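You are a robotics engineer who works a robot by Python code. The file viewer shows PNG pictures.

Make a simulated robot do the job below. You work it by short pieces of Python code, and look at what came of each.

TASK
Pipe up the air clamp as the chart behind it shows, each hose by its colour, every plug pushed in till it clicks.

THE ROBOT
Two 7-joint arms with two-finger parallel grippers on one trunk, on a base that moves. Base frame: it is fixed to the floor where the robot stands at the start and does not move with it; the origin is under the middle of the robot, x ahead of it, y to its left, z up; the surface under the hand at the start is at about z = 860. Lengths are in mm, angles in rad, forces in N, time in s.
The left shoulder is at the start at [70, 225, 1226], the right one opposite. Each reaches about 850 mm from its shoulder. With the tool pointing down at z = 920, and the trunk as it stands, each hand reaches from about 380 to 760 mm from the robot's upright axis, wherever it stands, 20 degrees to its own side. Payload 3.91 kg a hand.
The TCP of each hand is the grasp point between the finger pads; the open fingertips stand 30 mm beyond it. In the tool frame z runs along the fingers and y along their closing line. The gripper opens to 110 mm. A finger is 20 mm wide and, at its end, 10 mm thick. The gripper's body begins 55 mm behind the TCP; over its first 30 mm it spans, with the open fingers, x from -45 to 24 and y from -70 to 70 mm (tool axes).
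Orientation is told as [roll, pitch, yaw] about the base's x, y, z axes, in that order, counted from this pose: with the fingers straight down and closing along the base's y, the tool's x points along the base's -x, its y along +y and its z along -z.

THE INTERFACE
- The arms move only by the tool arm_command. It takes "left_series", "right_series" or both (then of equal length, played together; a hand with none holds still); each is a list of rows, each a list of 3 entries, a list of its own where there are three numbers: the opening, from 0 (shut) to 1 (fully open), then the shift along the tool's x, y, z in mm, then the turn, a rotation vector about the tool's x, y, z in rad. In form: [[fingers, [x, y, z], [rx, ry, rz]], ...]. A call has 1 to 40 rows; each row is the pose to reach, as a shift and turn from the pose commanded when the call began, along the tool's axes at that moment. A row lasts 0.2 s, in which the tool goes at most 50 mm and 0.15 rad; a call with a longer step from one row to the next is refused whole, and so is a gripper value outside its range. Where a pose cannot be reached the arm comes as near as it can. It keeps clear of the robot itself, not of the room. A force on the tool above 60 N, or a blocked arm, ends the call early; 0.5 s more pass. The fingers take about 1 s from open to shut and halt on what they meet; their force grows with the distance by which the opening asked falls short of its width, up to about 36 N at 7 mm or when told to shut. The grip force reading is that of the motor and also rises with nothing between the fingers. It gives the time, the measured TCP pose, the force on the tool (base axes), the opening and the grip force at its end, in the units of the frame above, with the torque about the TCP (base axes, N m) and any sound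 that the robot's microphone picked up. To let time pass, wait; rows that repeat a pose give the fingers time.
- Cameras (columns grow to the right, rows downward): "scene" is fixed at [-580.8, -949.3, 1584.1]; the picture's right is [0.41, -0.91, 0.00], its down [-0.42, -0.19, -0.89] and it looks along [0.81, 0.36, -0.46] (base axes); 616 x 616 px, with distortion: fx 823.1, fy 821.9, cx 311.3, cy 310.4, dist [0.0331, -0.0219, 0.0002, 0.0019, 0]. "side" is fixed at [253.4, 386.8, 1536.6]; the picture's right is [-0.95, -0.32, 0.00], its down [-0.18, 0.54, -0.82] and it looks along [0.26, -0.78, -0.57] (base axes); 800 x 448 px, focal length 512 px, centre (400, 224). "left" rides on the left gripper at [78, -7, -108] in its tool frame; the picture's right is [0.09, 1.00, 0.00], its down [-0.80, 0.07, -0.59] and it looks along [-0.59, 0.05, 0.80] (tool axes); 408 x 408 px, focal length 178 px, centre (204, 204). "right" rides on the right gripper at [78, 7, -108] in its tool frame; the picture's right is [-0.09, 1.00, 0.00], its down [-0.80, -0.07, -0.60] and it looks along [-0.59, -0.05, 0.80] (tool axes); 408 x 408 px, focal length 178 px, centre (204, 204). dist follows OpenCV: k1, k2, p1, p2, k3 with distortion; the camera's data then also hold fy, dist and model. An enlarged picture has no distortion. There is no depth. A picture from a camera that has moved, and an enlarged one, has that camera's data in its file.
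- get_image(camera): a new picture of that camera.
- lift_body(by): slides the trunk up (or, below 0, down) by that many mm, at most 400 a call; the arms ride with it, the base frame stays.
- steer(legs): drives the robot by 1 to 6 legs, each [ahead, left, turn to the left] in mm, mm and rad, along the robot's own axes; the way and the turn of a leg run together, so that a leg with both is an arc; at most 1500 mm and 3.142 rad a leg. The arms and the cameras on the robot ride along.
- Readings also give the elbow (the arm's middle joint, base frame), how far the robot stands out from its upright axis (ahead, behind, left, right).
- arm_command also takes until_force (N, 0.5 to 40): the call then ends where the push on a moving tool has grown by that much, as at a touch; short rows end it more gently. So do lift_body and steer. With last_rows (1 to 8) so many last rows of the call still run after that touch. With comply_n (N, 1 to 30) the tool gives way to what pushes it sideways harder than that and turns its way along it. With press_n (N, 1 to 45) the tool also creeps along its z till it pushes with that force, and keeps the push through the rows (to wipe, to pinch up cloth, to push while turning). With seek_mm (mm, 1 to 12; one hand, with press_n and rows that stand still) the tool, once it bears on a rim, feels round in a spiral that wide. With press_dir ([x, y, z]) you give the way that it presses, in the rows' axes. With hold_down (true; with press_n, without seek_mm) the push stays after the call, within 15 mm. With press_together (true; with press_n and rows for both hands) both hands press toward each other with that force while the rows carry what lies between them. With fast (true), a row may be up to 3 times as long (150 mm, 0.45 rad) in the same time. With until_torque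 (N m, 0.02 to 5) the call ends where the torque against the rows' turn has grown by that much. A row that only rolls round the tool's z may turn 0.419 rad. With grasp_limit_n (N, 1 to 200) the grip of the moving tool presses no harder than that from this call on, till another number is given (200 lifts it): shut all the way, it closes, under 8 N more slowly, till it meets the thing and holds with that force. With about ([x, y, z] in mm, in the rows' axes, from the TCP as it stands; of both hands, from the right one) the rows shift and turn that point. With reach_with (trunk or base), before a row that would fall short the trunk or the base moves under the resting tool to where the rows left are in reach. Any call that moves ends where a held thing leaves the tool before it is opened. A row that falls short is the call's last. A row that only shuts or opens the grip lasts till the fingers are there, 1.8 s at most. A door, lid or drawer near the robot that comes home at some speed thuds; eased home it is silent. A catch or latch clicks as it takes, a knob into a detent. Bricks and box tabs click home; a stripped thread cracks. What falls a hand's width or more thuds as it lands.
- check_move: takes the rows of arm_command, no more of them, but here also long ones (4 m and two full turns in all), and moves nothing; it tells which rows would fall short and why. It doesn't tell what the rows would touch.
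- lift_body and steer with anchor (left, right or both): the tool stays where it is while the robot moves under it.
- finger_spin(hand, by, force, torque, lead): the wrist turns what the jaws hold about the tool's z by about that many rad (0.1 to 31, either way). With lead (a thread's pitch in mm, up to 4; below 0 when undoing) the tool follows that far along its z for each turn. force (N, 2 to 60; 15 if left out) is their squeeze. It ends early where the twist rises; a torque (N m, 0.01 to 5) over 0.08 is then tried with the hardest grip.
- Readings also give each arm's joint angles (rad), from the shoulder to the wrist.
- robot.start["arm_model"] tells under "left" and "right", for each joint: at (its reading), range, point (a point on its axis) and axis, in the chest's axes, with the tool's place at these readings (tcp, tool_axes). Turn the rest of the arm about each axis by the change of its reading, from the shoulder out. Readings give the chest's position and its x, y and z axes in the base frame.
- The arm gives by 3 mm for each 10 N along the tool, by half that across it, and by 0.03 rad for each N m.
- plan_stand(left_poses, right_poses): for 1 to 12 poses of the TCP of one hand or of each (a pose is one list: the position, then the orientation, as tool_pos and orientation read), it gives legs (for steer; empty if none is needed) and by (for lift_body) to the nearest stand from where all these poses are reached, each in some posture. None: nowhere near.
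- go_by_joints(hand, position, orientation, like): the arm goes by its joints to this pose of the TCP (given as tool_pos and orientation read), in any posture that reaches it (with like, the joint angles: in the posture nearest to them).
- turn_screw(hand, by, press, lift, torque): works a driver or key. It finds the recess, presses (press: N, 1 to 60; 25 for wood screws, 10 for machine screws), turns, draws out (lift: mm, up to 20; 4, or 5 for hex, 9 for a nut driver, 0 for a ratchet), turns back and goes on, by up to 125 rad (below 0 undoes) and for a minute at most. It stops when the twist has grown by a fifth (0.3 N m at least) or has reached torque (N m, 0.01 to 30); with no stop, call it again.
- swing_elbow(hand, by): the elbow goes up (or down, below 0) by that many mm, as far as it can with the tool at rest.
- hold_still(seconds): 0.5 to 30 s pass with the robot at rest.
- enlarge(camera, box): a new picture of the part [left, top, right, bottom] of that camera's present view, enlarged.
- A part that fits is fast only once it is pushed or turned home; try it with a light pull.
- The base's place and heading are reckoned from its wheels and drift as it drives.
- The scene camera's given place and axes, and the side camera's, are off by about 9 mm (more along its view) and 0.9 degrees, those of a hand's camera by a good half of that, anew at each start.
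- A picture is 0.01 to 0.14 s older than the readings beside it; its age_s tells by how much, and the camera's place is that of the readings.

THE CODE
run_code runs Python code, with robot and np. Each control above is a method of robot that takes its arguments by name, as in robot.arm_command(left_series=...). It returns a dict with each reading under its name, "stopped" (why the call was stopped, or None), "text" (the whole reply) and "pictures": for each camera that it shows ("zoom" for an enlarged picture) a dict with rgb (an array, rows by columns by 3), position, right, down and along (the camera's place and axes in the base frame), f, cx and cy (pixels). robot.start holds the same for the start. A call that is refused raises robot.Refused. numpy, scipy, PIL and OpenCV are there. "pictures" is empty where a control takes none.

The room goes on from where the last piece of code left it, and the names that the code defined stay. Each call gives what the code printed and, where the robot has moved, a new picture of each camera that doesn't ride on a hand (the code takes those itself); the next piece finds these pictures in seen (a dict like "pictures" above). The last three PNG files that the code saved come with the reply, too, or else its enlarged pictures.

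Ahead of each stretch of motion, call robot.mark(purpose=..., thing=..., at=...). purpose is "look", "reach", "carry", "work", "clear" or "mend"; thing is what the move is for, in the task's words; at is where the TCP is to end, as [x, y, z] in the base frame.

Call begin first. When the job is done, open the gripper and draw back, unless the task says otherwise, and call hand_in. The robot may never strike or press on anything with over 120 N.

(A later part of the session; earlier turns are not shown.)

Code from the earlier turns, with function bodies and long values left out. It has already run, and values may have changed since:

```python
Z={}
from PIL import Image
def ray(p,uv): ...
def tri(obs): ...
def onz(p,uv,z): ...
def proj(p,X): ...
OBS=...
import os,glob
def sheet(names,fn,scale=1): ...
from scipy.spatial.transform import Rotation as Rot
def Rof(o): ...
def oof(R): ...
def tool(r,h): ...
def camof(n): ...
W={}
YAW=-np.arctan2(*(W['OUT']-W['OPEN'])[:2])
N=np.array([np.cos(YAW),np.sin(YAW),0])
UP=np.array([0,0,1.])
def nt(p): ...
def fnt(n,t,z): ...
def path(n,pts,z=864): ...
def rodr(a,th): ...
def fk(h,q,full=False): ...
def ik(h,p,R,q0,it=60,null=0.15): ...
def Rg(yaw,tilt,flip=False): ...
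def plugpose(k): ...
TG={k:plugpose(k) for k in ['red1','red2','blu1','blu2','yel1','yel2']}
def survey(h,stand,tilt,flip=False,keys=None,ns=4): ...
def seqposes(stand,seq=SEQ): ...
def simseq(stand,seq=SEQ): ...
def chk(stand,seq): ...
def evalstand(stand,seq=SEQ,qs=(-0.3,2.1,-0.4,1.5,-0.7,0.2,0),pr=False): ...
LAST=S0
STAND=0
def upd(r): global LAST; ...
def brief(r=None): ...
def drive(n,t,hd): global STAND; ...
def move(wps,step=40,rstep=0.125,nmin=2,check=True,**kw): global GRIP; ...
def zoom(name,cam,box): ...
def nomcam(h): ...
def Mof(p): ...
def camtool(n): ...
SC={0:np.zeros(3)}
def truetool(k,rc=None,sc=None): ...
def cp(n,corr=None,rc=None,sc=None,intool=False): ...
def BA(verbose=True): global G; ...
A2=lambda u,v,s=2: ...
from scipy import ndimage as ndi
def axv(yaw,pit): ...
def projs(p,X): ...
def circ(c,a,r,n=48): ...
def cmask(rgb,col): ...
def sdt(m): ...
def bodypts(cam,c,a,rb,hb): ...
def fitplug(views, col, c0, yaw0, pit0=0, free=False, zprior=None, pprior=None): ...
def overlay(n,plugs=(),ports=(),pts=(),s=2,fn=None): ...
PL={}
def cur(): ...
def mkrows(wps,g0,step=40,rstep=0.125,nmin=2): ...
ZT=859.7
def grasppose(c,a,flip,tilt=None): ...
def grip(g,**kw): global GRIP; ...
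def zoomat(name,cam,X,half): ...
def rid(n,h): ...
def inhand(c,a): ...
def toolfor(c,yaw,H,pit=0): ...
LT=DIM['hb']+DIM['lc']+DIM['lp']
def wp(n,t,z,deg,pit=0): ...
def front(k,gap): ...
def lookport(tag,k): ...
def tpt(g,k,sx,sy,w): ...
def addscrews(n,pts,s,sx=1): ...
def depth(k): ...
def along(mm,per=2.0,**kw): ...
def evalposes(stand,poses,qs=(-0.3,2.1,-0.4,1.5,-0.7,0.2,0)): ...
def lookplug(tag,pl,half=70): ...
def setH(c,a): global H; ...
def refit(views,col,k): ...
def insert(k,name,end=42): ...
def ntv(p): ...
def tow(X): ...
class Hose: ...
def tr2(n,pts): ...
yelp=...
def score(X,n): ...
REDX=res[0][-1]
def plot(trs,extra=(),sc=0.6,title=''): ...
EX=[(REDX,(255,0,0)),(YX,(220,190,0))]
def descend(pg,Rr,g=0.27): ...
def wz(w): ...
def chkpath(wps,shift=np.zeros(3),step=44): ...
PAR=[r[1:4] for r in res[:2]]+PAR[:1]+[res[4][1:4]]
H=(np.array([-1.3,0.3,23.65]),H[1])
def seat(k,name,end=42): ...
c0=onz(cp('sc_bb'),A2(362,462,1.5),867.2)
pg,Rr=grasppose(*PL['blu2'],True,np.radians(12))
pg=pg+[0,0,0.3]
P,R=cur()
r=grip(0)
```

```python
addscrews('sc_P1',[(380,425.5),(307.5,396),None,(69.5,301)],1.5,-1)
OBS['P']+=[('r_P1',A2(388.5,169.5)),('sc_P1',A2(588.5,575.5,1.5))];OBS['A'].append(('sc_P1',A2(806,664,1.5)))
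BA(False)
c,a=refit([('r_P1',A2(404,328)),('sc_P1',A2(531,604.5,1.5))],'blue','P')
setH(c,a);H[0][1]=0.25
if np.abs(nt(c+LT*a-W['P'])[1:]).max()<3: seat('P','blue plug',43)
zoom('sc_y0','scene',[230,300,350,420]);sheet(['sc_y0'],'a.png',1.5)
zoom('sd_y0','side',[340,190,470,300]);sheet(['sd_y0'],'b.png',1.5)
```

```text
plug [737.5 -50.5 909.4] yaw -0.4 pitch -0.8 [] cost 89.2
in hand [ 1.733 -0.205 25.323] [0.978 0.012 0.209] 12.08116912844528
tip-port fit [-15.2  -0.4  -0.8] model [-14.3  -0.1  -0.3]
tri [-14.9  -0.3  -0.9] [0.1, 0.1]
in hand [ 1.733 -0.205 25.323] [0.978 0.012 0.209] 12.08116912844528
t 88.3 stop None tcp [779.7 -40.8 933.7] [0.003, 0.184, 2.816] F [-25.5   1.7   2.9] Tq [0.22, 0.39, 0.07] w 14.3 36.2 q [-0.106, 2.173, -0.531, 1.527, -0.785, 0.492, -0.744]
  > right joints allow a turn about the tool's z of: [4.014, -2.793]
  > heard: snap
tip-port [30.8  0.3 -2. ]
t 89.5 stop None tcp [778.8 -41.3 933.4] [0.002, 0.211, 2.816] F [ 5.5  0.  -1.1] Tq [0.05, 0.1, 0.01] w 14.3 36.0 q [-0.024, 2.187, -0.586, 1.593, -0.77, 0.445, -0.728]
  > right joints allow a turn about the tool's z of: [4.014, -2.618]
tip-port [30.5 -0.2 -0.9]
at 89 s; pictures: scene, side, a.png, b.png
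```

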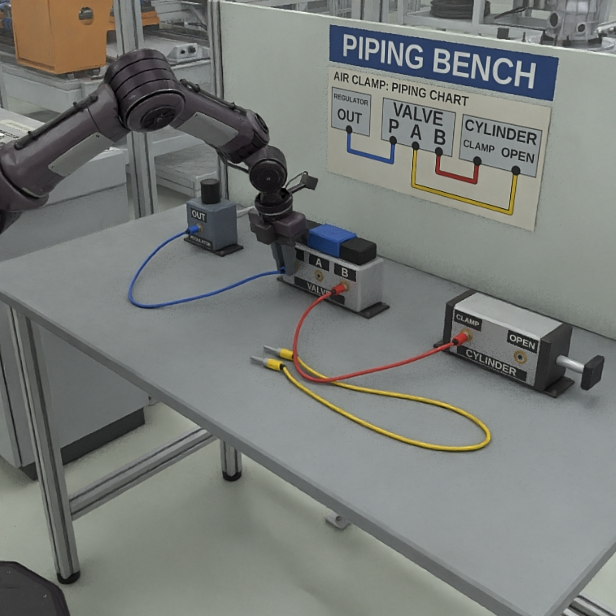

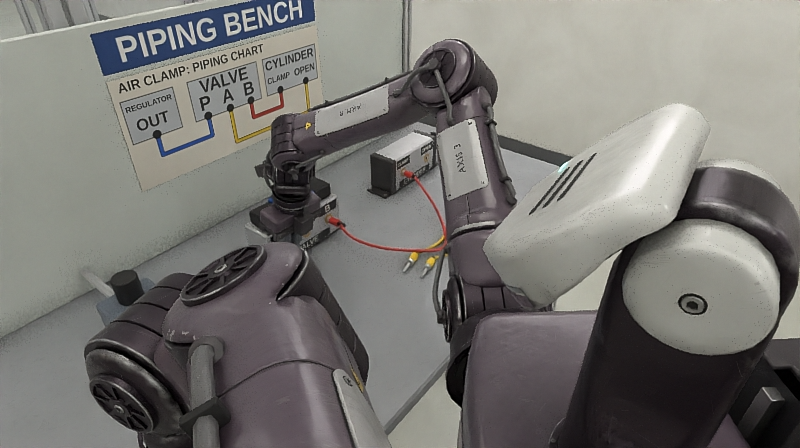

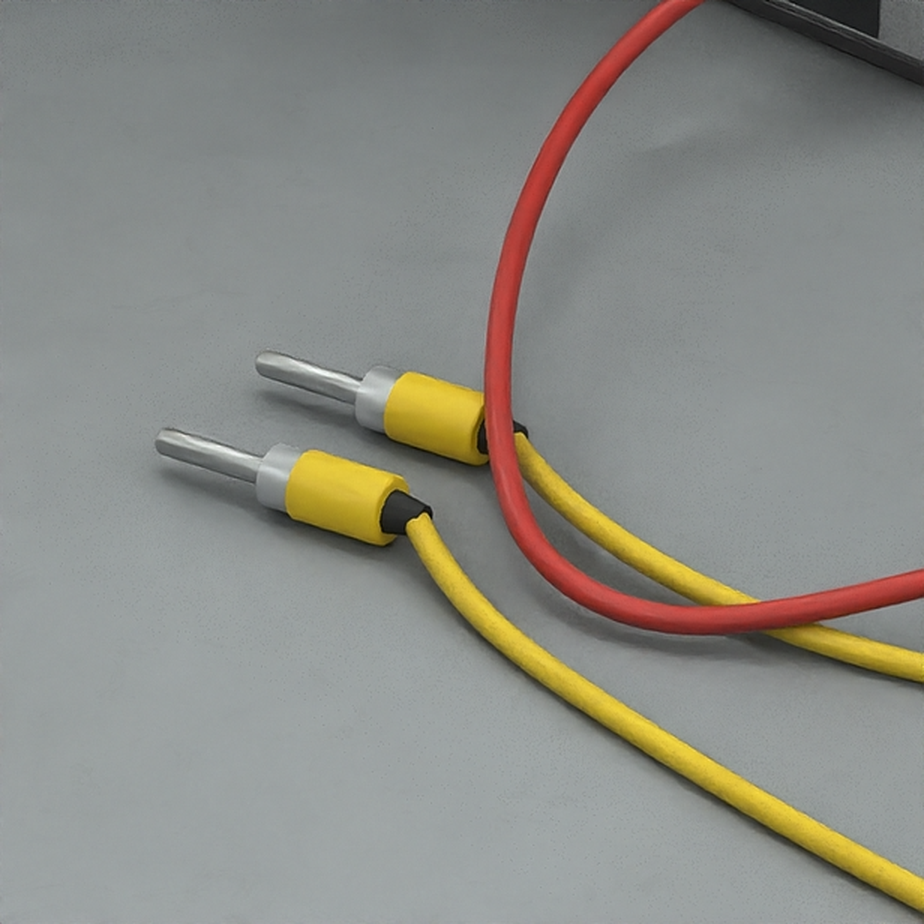

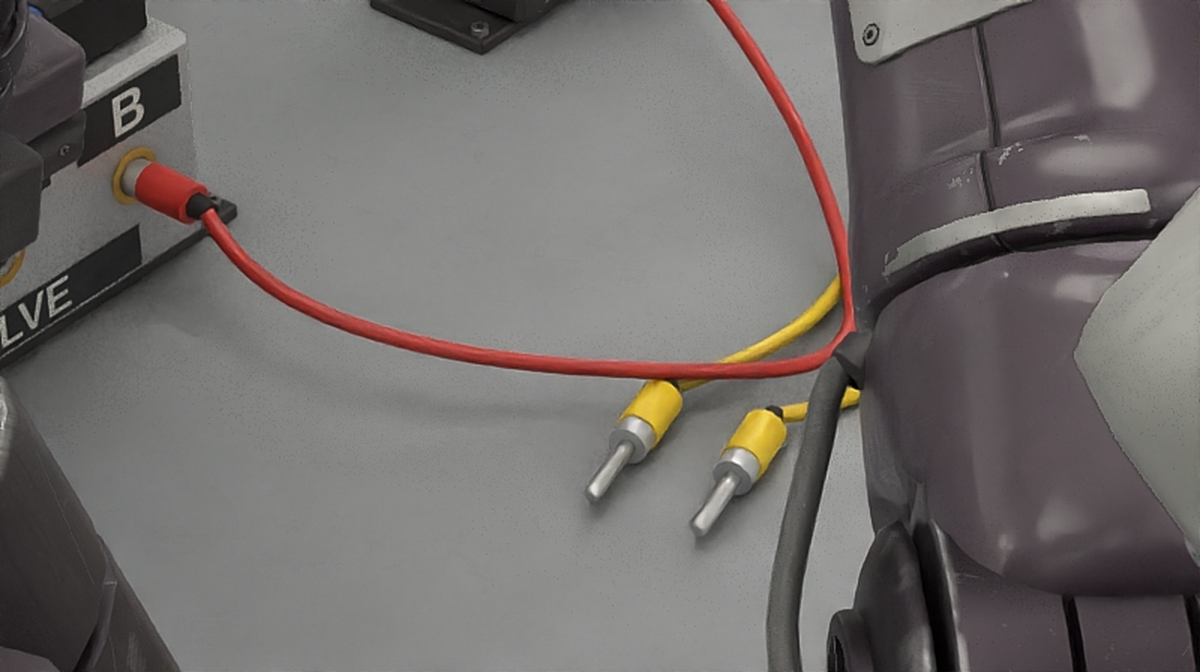

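```python
PL['yel1']=fitplug([('sc_y0',A2(270,366,1.5)),('sd_y0',A2(595,491,1.5))],'yellow',TG['yel1'][0],TG['yel1'][1])
PL['yel2']=fitplug([('sc_y0',A2(170,443,1.5)),('sd_y0',A2(701,523,1.5))],'yellow',TG['yel2'][0],TG['yel2'][1])
print(REDX[4:15].round())
EA=[(714,-116,54,4),(739,-116,50,0),(783,-116,50,0)];EO=[(714,-545,54,4),(739,-546,50,0),(783,-546,50,0)]
y2=(567,-237,7,102);y1=(606,-229,7,102)
C={'a':(2,[y2,(567,-234,40,100),(620,-160,65,55)]+EA),
'b':(2,[y2,(567,-234,40,100),(640,-170,110,40)]+EA),
'c':(2,[y2,(564,-230,35,100),(570,-140,60,60),(640,-110,60,20)]+EA),
'd':(1,[y1,(604,-229,28,102),(540,-240,32,100),(540,-300,110,85),(640,-500,100,35)]+EO)}
ims=[];HS={}
for k,(which,w) in C.items():
    trs=[];HS[k]=[]
    for p in PAR:
        h=Hose(yelp[::-1] if which==2 else yelp,102,102,*p,n=28);trs.append(h.run(w,6));HS[k].append(h);print(k,h.free(),trs[-1][:,:,0].min().round())
    ims.append(plot(trs,EX[:1],title=k,sc=0.9)[:,400:])
Image.fromarray(np.vstack([np.hstack(ims[:2]),np.hstack(ims[2:])])).save('c.png')
```

```text
plug [ 605.8 -229.2  867. ] yaw 103.2 pitch 0.2 [] cost 24.1
plug [ 568.1 -237.5  867.1] yaw 103.1 pitch -0.2 [] cost 22.3
[[ 677. -195.   34.]
 [ 657. -205.   28.]
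 [ 639. -217.   22.]
 [ 621. -231.   16.]
 [ 604. -245.   11.]
 [ 588. -261.    6.]
 [ 575. -279.    2.]
 [ 572. -300.    1.]
 [ 581. -321.    4.]
 [ 595. -338.    8.]
 [ 612. -353.   13.]]
a [683. -63.   1.  82.] 465.0
a [677. -63.   3.  88.] 494.0
a [686. -66.   4.  84.] 499.0
a [665. -79.   3.  95.] 499.0
b [693. -71.   1.  79.] 460.0
b [679. -66.   3.  89.] 497.0
b [693. -70.   4.  83.] 496.0
b [668. -84.   3.  96.] 500.0
c [713. -83.   1.  63.] 408.0
c [699. -71.   3.  75.] 452.0
c [708. -76.   4.  73.] 463.0
c [687. -84.   3.  82.] 459.0
d [ 589. -411.    1.  101.] 514.0
d [ 594. -409.    3.  102.] 513.0
d [ 589. -366.    4.  100.] 505.0
d [ 589. -376.    3.  102.] 510.0
at 89 s; pictures: c.png
```

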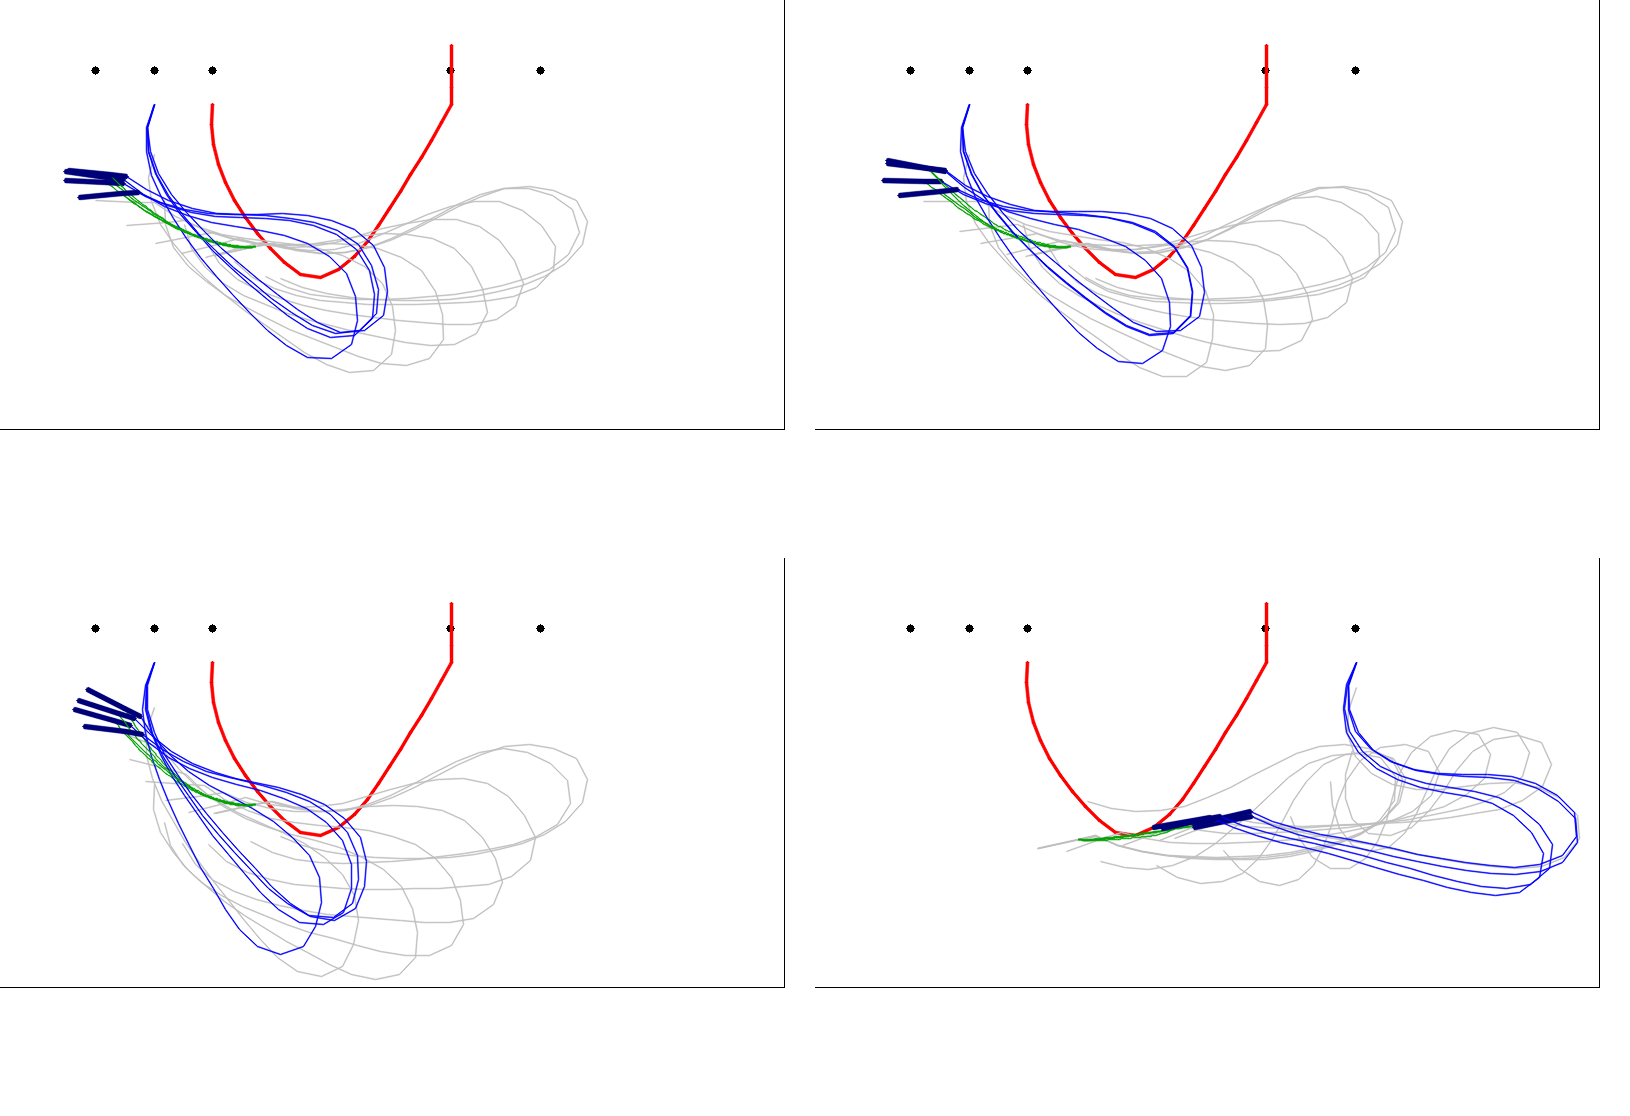

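```python
Dsd=ndi.gaussian_filter(sdt(cmask(Z['sd_y0']['rgb'],'red')),1);RH=[]
for uv in [(672,8),(600,88),(545,170),(510,265),(498,350),(500,440),(520,520),(570,583),(650,617),(730,618),(830,603),(915,587)]:
    zs=np.arange(862,915,0.25);X=np.array([onz(cp('sc_y0'),A2(*uv,1.5),z) for z in zs]);u=projs(cp('sd_y0'),X)
    d=ndi.map_coordinates(Dsd,[u[:,1]-.5,u[:,0]-.5],order=1,mode='nearest');i=d.argmin();RH.append(ntv(X[i]));print(ntv(X[i]).round(),d[i].round(1))
RH=np.array(RH)
c,a=PL['yel1'];an=ntv(a+ZT*UP);yn=np.array([an[1],-an[0],0]);print('plug axes',np.c_[(RH-ntv(c))@an,(RH-ntv(c))@yn,RH[:,2]].round())
y1=(606,-229,7,103)
C={'a':[y1,(602,-227,26,102),(525,-235,30,92),(500,-340,70,88),(520,-500,80,65),(640,-550,70,25)]+EO,
'b':[y1,(602,-227,26,102),(525,-235,30,92),(505,-340,110,75),(560,-480,130,40),(660,-540,90,12)]+EO,
'c':[y1,(602,-227,26,102),(525,-235,30,92),(490,-340,60,80),(510,-470,60,45),(630,-550,60,12)]+EO,
'd':[y1,(602,-227,26,102),(525,-235,30,92),(480,-360,70,92),(490,-540,80,80),(620,-580,70,35)]+EO}
ims=[];HS={}
for k,w in C.items():
    trs=[];HS[k]=[]
    for p in PAR:
        h=Hose(yelp,103,103,*p,n=28);trs.append(h.run(w,6));HS[k].append(h);print(k,h.free(),trs[-1][:,:,0].min().round(),trs[-1][:,:,1].min().round())
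    ims.append(plot(trs,EX[:1]+[(RH,(150,0,0))],title=k,sc=0.9)[:,400:])
Image.fromarray(np.vstack([np.hstack(ims[:2]),np.hstack(ims[2:])])).save('c.png')
```

```text
[ 736. -173.   40.] -4.2
[ 707. -178.   32.] -4.1
[ 676. -191.   27.] -4.1
[ 645. -210.   23.] -3.8
[ 621. -230.   19.] -4.1
[ 599. -252.   15.] -4.1
[ 583. -274.   11.] -4.3
[ 580. -292.    5.] -3.8
[ 581. -314.    6.] -2.5
[ 591. -327.    7.] -2.1
[ 604. -343.   11.] -2.8
[ 616. -355.   15.] -3.8
plug axes [[  25.  140.   40.]
 [  26.  110.   32.]
 [  21.   77.   27.]
 [  10.   43.   23.]
 [  -4.   14.   19.]
 [ -21.  -12.   15.]
 [ -38.  -32.   11.]
 [ -55.  -39.    5.]
 [ -77.  -44.    6.]
 [ -92.  -37.    7.]
 [-110.  -28.   11.]
 [-125.  -19.   15.]]
a [ 593. -428.    1.  108.] 482.0 -807.0
a [ 597. -426.    3.  110.] 482.0 -806.0
a [ 589. -402.    4.  112.] 480.0 -787.0
a [ 594. -400.    3.  112.] 480.0 -786.0
b [ 573. -364.    1.   92.] 457.0 -751.0
b [ 578. -366.    3.   94.] 466.0 -752.0
b [ 577. -302.    4.   92.] 429.0 -684.0
b [ 572. -294.    3.   91.] 411.0 -675.0
c [ 581. -430.    1.  103.] 455.0 -809.0
c [ 584. -429.    3.  104.] 457.0 -808.0
c [ 581. -402.    4.  109.] 455.0 -787.0
c [ 586. -403.    3.  109.] 456.0 -788.0
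d [ 597. -435.    1.  112.] 470.0 -812.0
d [ 599. -433.    3.  114.] 469.0 -810.0
d [ 589. -412.    4.  117.] 468.0 -791.0
d [ 597. -408.    3.  115.] 468.0 -792.0
at 89 s; pictures: c.png
```

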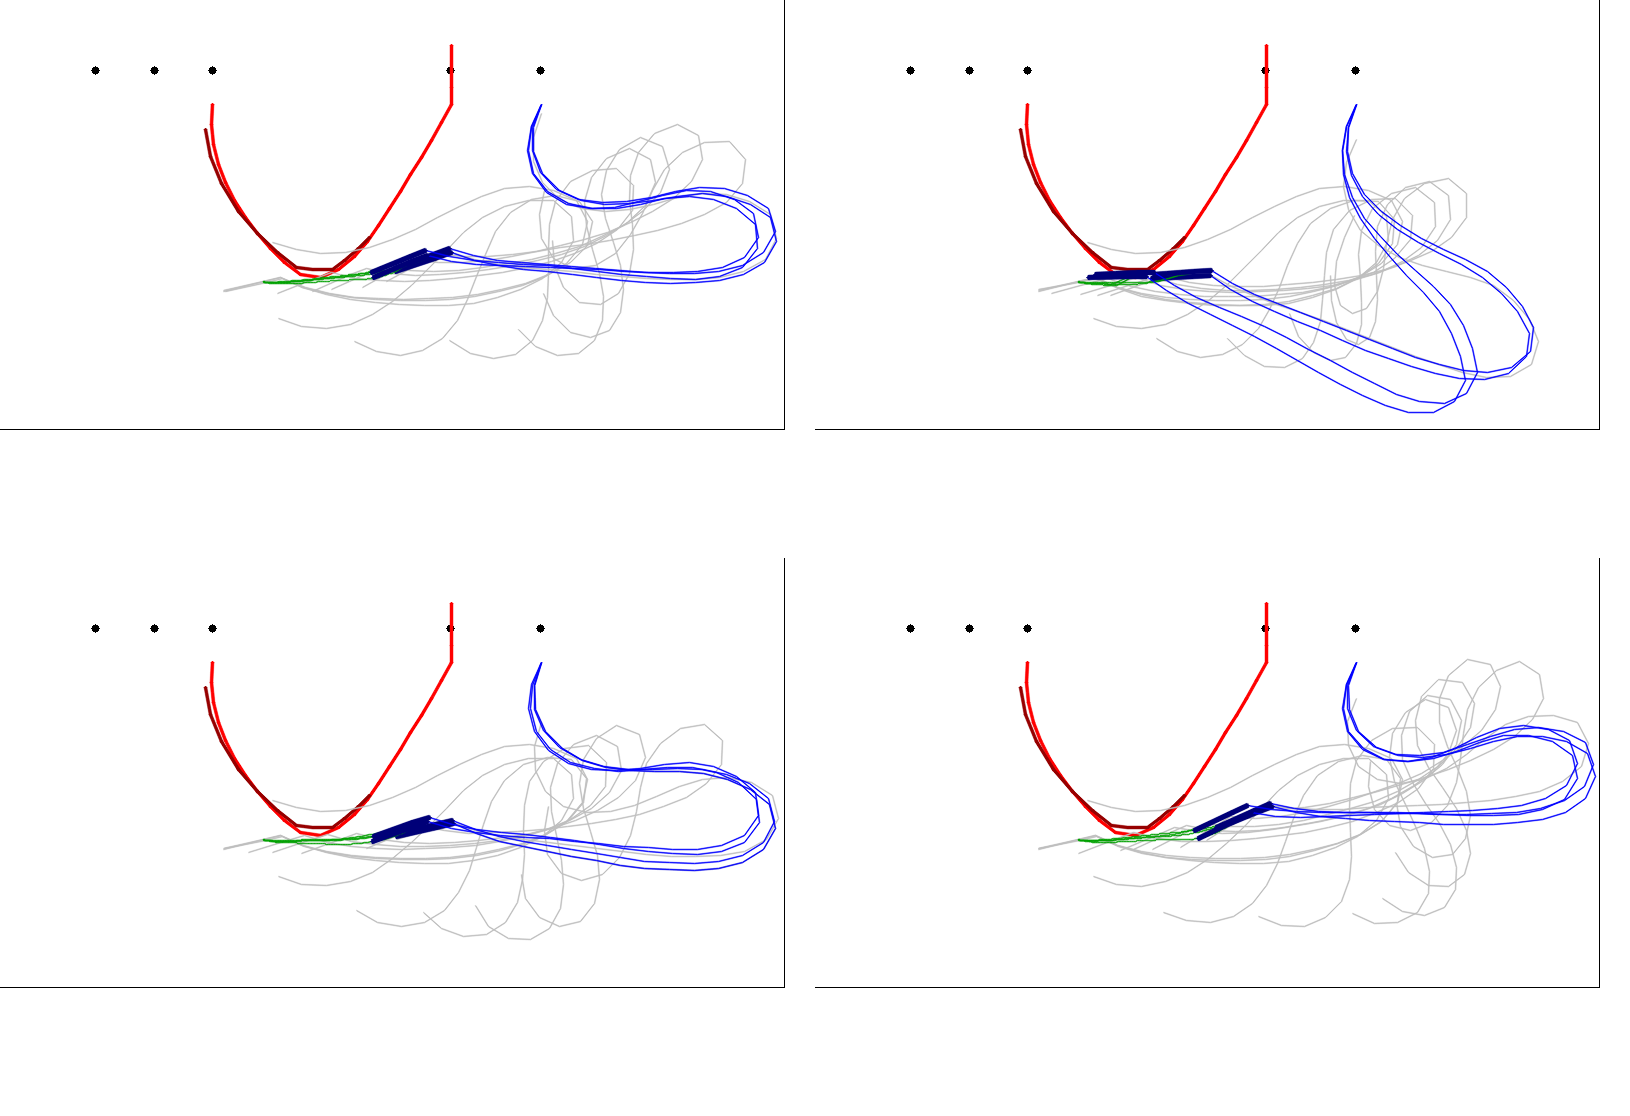

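```python
T14=np.radians(14)
c,a=PL['yel1'];pg,Rr=grasppose(c,a,False,T14)
x,y,hd=LAST['robot x, y, heading'];dd=fnt(65,-25,0)-[x,y,0];print(nt(dd))
Hs=H;H=(np.array([0,0,25.]),np.array([-np.cos(T14),0,np.sin(T14)]))
P,R=cur();hov=pg+27*a+[0,0,55]
def chklong(poses):
    rows=[[0.3,(R.T@(p-dd-P)).tolist(),Rot.from_matrix(R.T@Rw).as_rotvec().tolist()] for p,Rw in poses]
    print(robot.check_move(right_series=rows)['text'])
chklong([(hov,Rr),(pg,Rr)]+wz(C['c'][1:]+[(797,-546,50,0)]))
chklong([(hov,Rr)]+wz([(582,-415,7,105),(582,-415,70,100),(600,-250,90,60),(714,-116,54,4),(797,-116,50,0)]))
print(evalposes((65,-25,hd,-80),wz([(797,-546,50,0),(739,-116,50,0),(797,-116,50,0),(525,-235,30,92)])))
H=Hs
```

```text
[  -4.5 -221.3    0. ]
right hand would fall short: row 5, 6, 7 (row 5: joint 2, 5 at its end (1 is at the shoulder); short by 28.0 mm and 0.052 rad; another posture of the arm reaches the last pose; with reach_with the robot looks for a place from which the rows are in reach)
every row is in reach
(array([0.58 , 0.321, 0.367, 0.141]), array([[-0.15 ,  1.846, -0.848,  0.615, -0.706,  0.941,  1.812],
       [-0.221,  1.984,  0.017,  1.776, -1.146,  0.138,  2.638],
       [-0.523,  2.042,  0.227,  1.51 , -1.099,  0.229,  2.534],
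       [ 0.944,  2.424, -1.277,  2.292, -0.987,  0.433,  0.74 ]]))
at 89 s; pictures: scene, side
```

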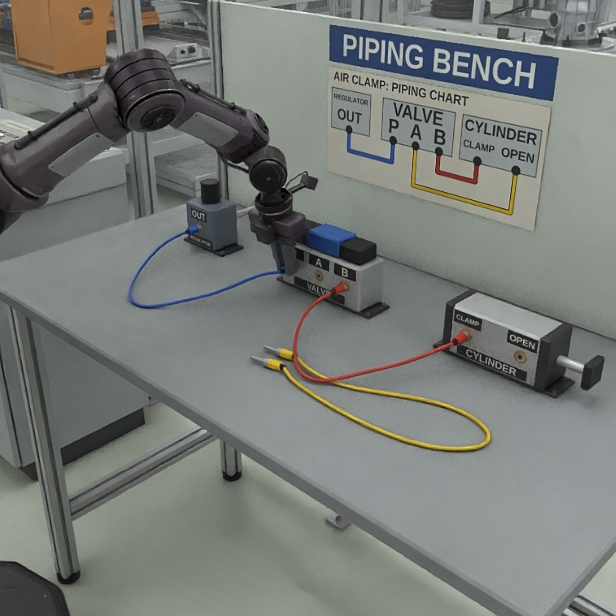

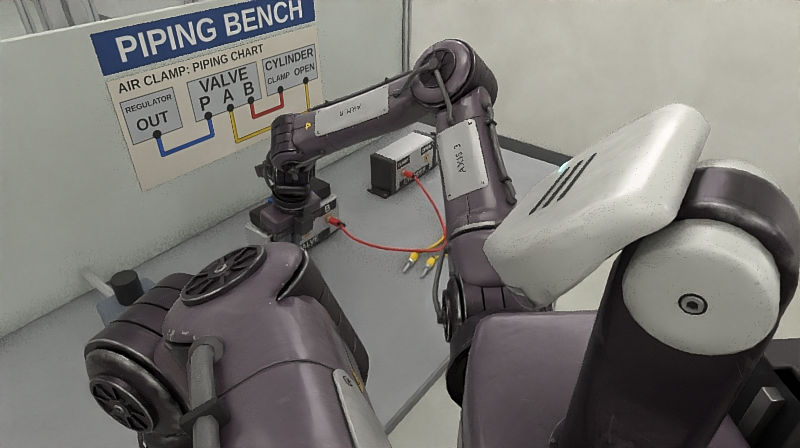

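```python
Hs=H;HY=(np.array([0,0,25.]),np.array([-np.cos(T14),0,np.sin(T14)]));H=HY
YP=[y1,(602,-227,26,102),(528,-235,30,92),(500,-340,58,80),(518,-470,60,45),(630,-550,60,12)]+EO
for st in [(60,0,0.25),(70,20,0.15),(90,30,0.05),(40,-40,0.38),(60,-20,0.15),(80,10,0.0)]:
    o,Q=evalposes((*st,-80),wz(YP[1:5]+[(797,-546,50,0),(739,-116,50,0),(797,-116,50,0)]));print(st,o.round(2),Q[4].round(2))
    Rz=rodr([0,0,1],hd-st[2]);b=fnt(st[0],st[1],0)
    for seq in [[(hov,Rr),(pg,Rr)]+wz(YP[1:]+[(797,-546,50,0)]),[(hov,Rr)]+wz([(582,-415,7,105),(582,-415,70,100),(600,-250,90,60),(714,-116,54,4),(797,-116,50,0)])]:
        rows=[[0.3,(R.T@(Rz@(p-b)+[x,y,0]-P)).tolist(),Rot.from_matrix(R.T@Rz@Rw).as_rotvec().tolist()] for p,Rw in seq]
        print('   ',robot.check_move(right_series=rows)['text'][:150])
H=Hs
```

```text
(60, 0, 0.25) [0.46 0.31 0.09 0.08 0.32 0.38 0.36] [-0.83  1.93 -0.37  0.52 -0.37  1.07  2.13]
    every row is in reach
    every row is in reach
(70, 20, 0.15) [0.45 0.33 0.18 0.18 0.09 0.38 0.27] [-1.06  2.   -0.22  0.47 -0.21  1.12  2.27]
    every row is in reach
    every row is in reach
(90, 30, 0.05) [0.45 0.32 0.25 0.25 0.07 0.3  0.19] [-1.08  2.1  -0.14  0.53 -0.3   1.08  2.2 ]
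    every row is in reach
    every row is in reach
(40, -40, 0.38) [ 0.45  0.25  0.   -0.07  0.51  0.34  0.4 ] [-0.51  1.85 -0.59  0.55 -0.58  1.01  1.97]
    every row is in reach
    every row is in reach
(60, -20, 0.15) [0.45 0.31 0.23 0.19 0.21 0.29 0.18] [-0.94  2.06 -0.17  0.61 -0.48  1.    2.1 ]
    every row is in reach
    every row is in reach
(80, 10, 0.0) [0.46 0.35 0.34 0.32 0.01 0.18 0.06] [-1.14  2.19 -0.06  0.54 -0.31  1.06  2.24]
    every row is in reach
    every row is in reach
at 89 s; pictures: scene, side
```

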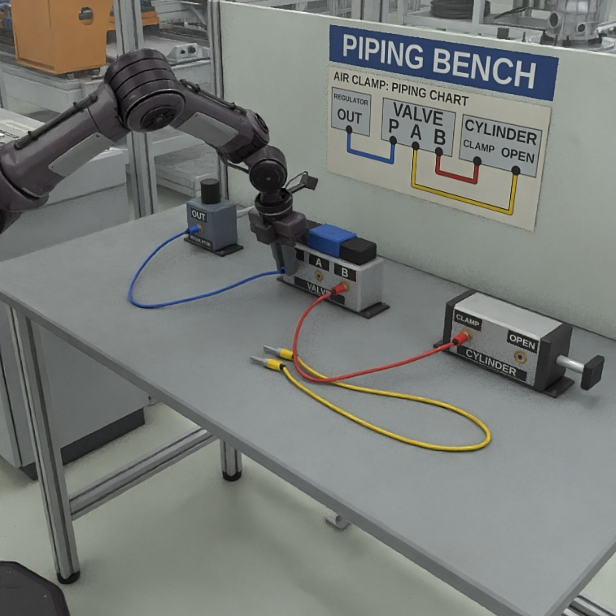

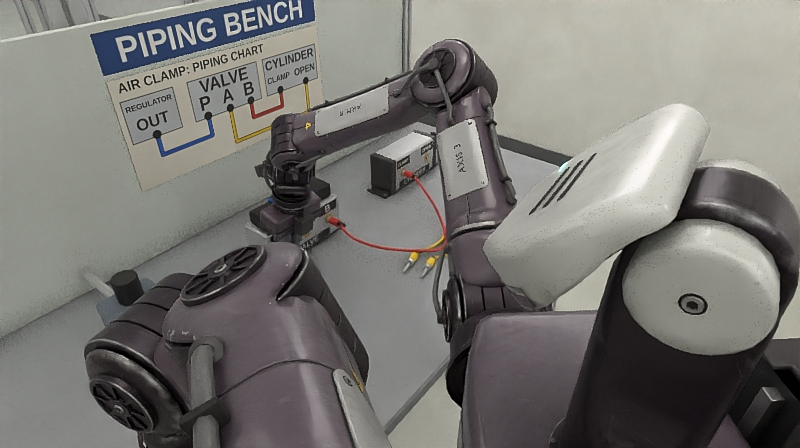

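```python
st=(62,-15,0.17)
robot.mark(purpose='clear',thing='blue plug in valve port P',at=(P-45*R[:,2]).tolist())
grip(0.3)
P,R=cur()
Rz=rodr([0,0,1],hd-st[2]);b=fnt(st[0],st[1],0);pre=Rz@(hov-b)+[x,y,0];print(nt(pre))
robot.mark(purpose='reach',thing='yellow hose, first plug',at=pg.tolist())
Rm=R@Rot.from_rotvec(0.5*Rot.from_matrix(R.T@Rz@Rr).as_rotvec()).as_matrix()
move([(P-40*R[:,2]-8*N,R),(fnt(700,35,980),Rm),(pre,Rz@Rr,0.27)])
drive(*st);brief()
lookplug('y1',PL['yel1'],65)
```

```text
t 91.4 stop None tcp [778.7 -40.7 935. ] [0.002, 0.211, 2.816] F [-0.2  0.3  0.5] Tq [-0.02, -0.01, 0.03] w 32.9 0.1 q [-0.028, 2.187, -0.583, 1.59, -0.771, 0.45, -0.73]
  > right_mean force: [1.07, -0.14, -0.47]
  > right joints allow a turn about the tool's z of: [4.014, -2.618]
[638.2 126.4 947.2]
t 94.7 stop None tcp [636.6 135.2 946.5] [0.003, -0.245, 1.703] F [0.6 0.1 0.3] Tq [-0.01, 0.0, 0.01] w 30.1 0.0 q [0.113, 1.993, -0.236, 1.951, -1.141, 0.541, 0.684]
  > right joints allow a turn about the tool's z of: [2.269, -4.014]
[55.2, -32.9, 0.173]
t 97.0 stop None tcp [ 600.9 -196.9  946.7] [0.0, -0.245, 1.483] F [-0.2 -0.7 -0.2] Tq [-0.05, -0.01, -0.01] w 30.1 0.0 q [0.112, 1.993, -0.236, 1.951, -1.141, 0.539, 0.682]
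at 97 s; pictures: scene, side, a.png, b.png
```

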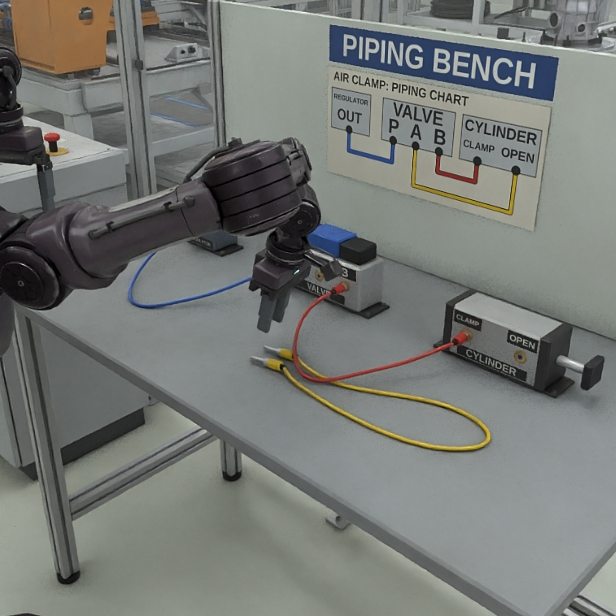

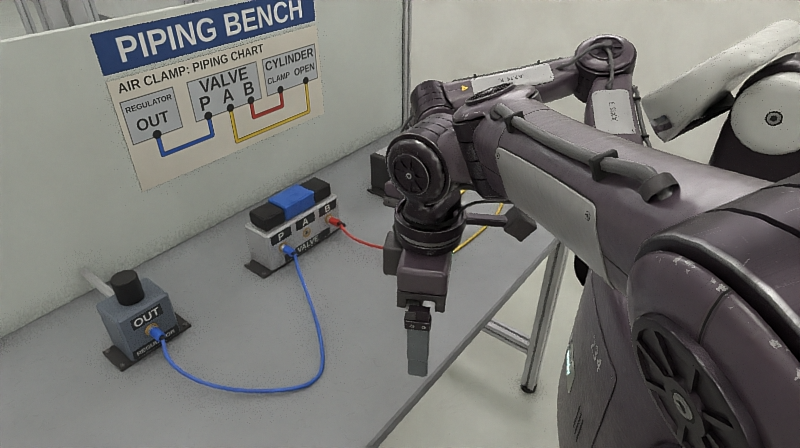

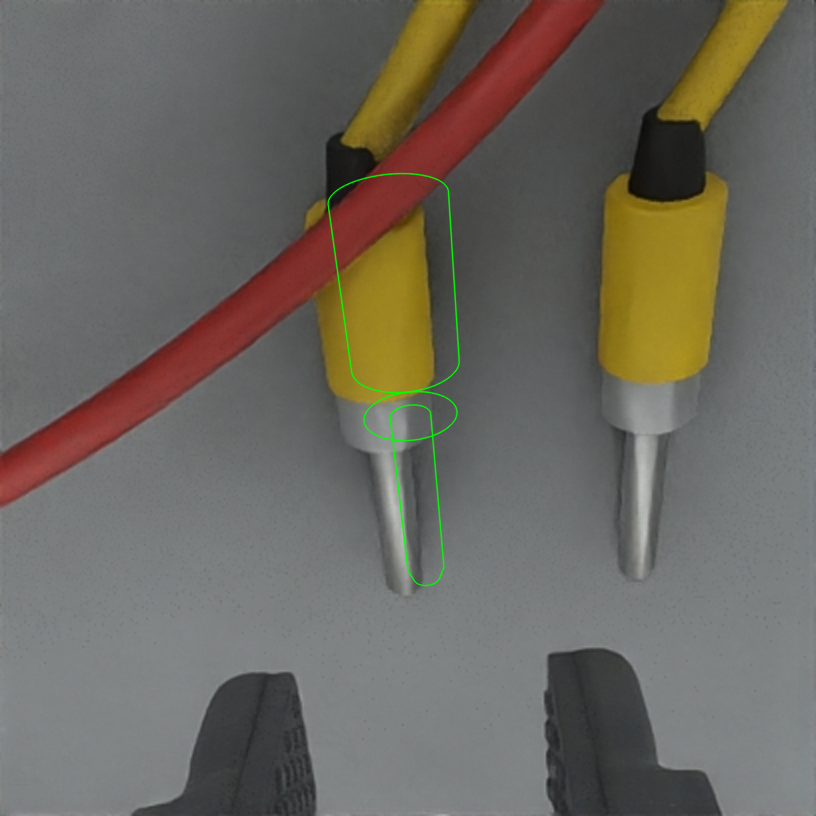

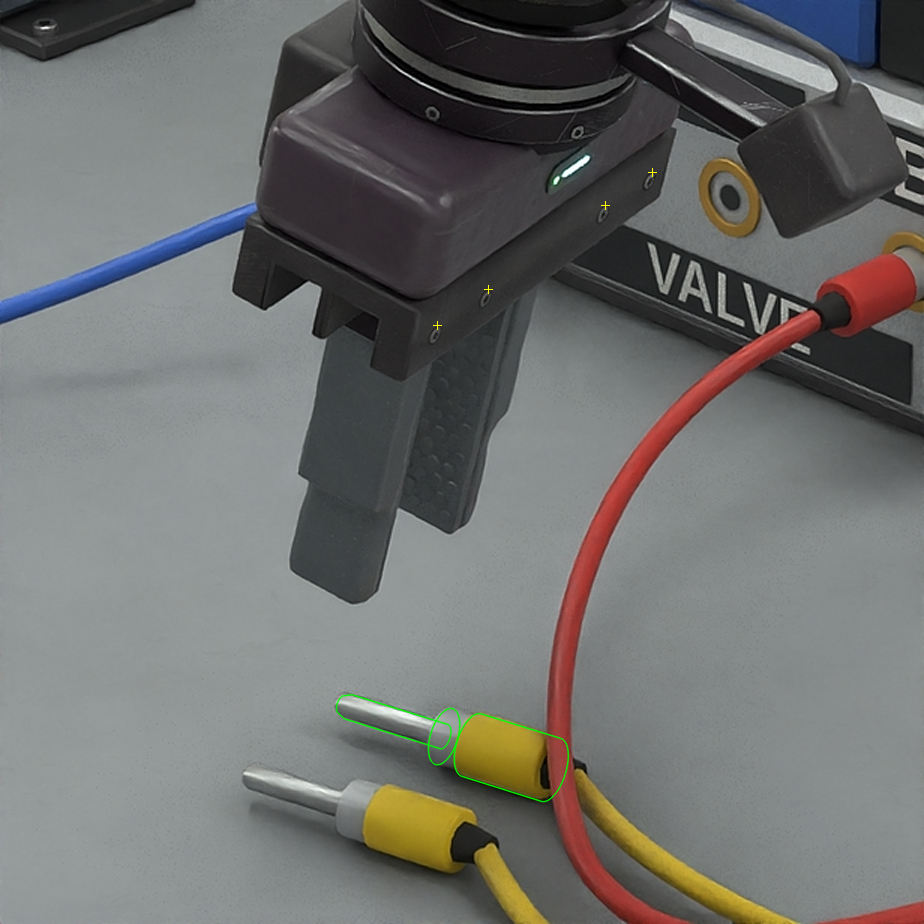

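```python
addscrews('sc_y1',[(435,335),(485.5,298.5),(602.5,214),(649.5,181)],1.5)
OBS['yel1ctip']=[('r_y1',A2(403,579)),('sc_y0',A2(270,366,1.5)),('sd_y0',A2(595,491,1.5))]
OBS['yel2ctip']=[('r_y1',A2(636.5,564)),('sc_y0',A2(170,443,1.5)),('sd_y0',A2(701,523,1.5))]
BA(False);print(SC[STAND])
PL['yel1']=fitplug(OBS['yel1ctip'],'yellow',PL['yel1'][0],TG['yel1'][1])
c,a=PL['yel1'];pg,Rr=grasppose(c,a,False,T14);pg=pg+[0,0,0.4]+1.0*a
overlay('r_y1',[PL['yel1']],fn='c.png')
move([(pg+28*a+[0,0,25],Rr),(pg+25*a+[0,0,7],Rr),(pg+12*a+[0,0,3],Rr),(pg,Rr)],step=8,until_force=4)
P,R=cur();print(nt(P),R.T@(c-P))
lookplug('y2',PL['yel1'],80)
```

```text
[-2.598 -0.864 -0.014]
plug [ 605.7 -229.3  867. ] yaw 102.9 pitch 0.2 [] cost 36.5
t 101.2 stop None tcp [ 611.3 -225.5  891.3] [0.001, -0.244, 1.476] F [0.1 0.4 0.1] Tq [0.0, -0.01, 0.0] w 30.1 0.3 q [0.077, 1.934, -0.37, 1.873, -1.051, 0.468, 0.588]
  > right joints allow a turn about the tool's z of: [2.443, -4.014]
[ 606.2 -234.7  891.8] [ 0.811 -0.781 25.341]
at 101 s; pictures: scene, side, c.png, a.png, b.png
```

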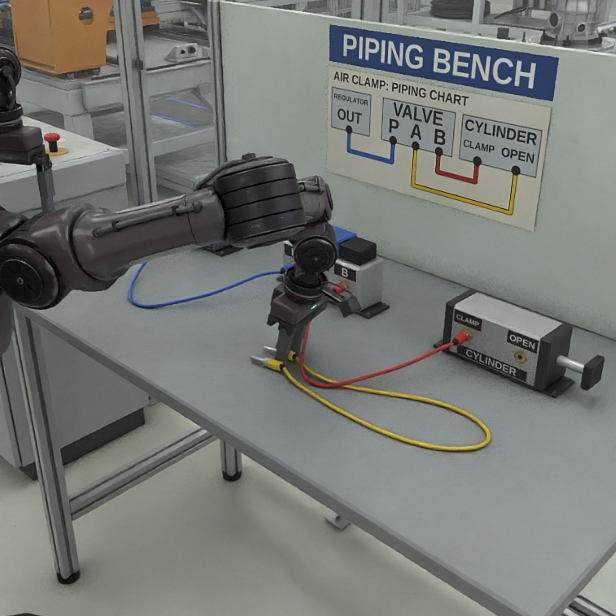

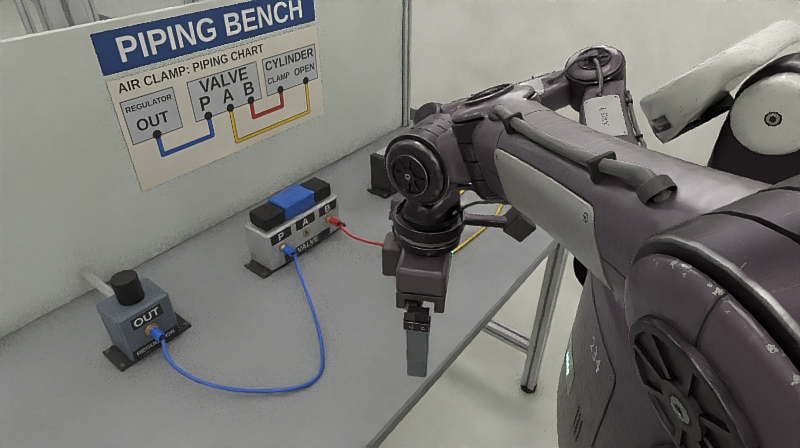

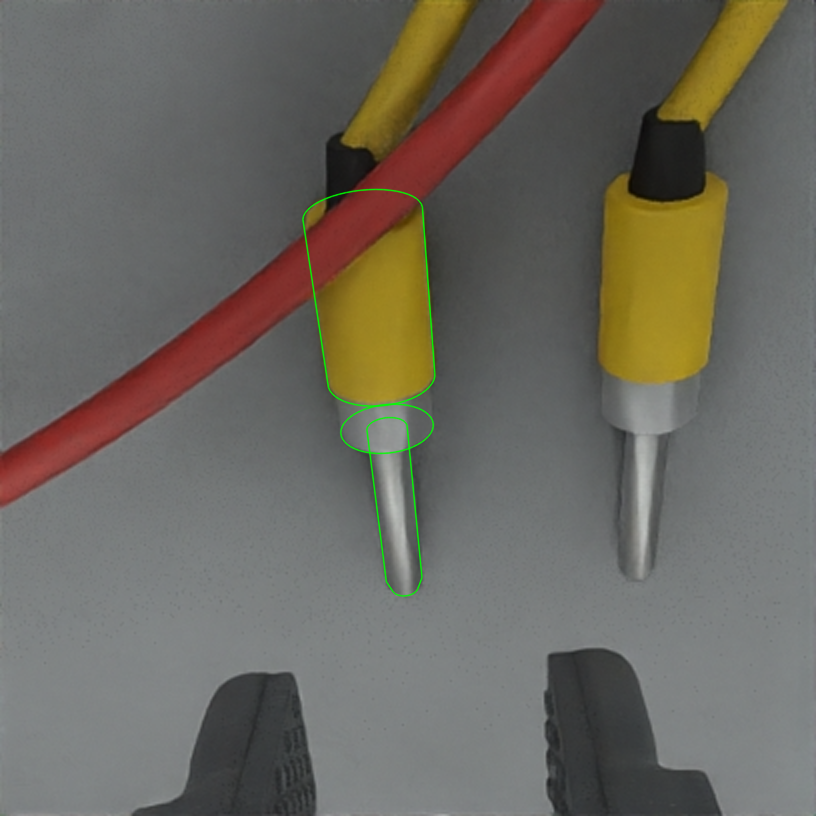

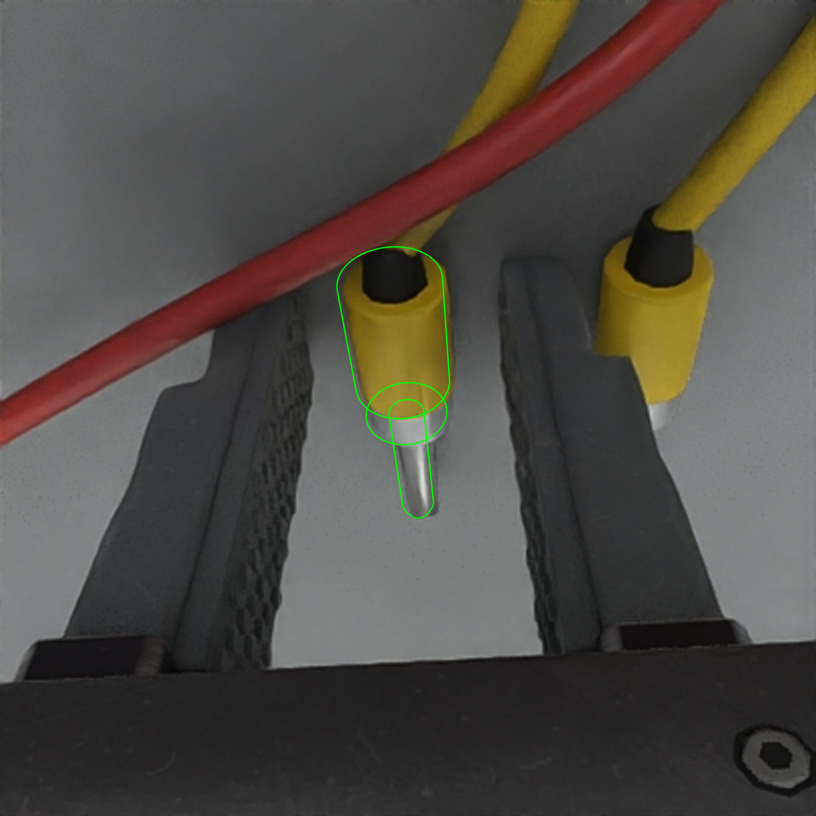

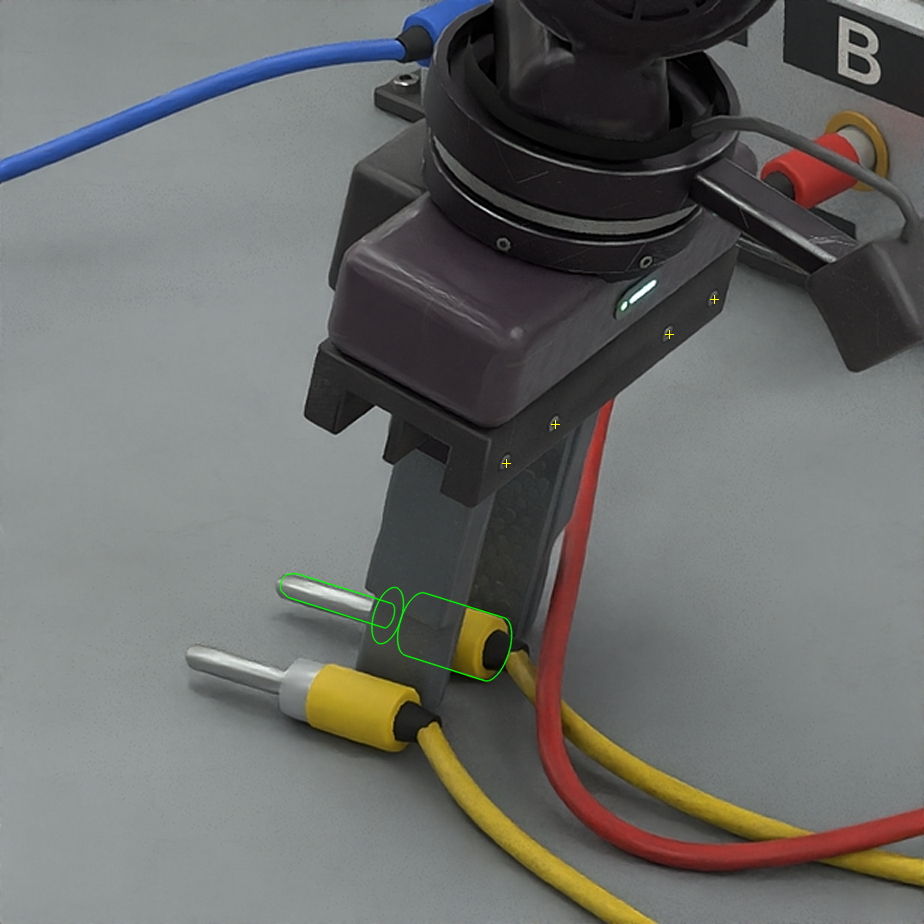

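```python
r=grip(0)
lookplug('y3',PL['yel1'],80)
setH(*PL['yel1'])
chkpath(wz(YP[1:]+[(797,-546,50,0)]))
if 13<r['right_grip_width']<15.5:
    robot.mark(purpose='carry',thing='yellow hose, first plug, to cylinder port OPEN',at=front('OPEN',0)[0].tolist())
    move(wz([(603,-226,28,102),(528,-235,32,92),(500,-340,58,80)]),step=30)
zoom('sc_h5','scene',[220,250,600,600]);sheet(['sc_h5'],'c.png',1.3)
```

```text
t 101.9 stop None tcp [ 611.6 -225.8  891.3] [0.002, -0.244, 1.476] F [0.1 0.4 1.1] Tq [-0.05, -0.03, 0.0] w 13.9 36.0 q [0.073, 1.934, -0.367, 1.871, -1.052, 0.469, 0.586]
  > right_mean force: [0.1, 0.24, 0.14]
  > right joints allow a turn about the tool's z of: [2.443, -4.014]
in hand [ 0.531 -0.56  25.396] [-0.971 -0.002  0.239] 13.857019164277636
21 every row is in reach
t 104.5 stop None tcp [ 506.1 -337.7  941.8] [0.003, -0.24, 1.073] F [-0.6  0.8  0.2] Tq [-0.05, -0.03, 0.01] w 13.9 36.1 q [0.717, 2.417, -1.094, 2.162, -0.906, 0.581, 0.752]
  > right joints allow a turn about the tool's z of: [2.269, -3.84]
at 104 s; pictures: scene, side, a.png, b.png, c.png
```

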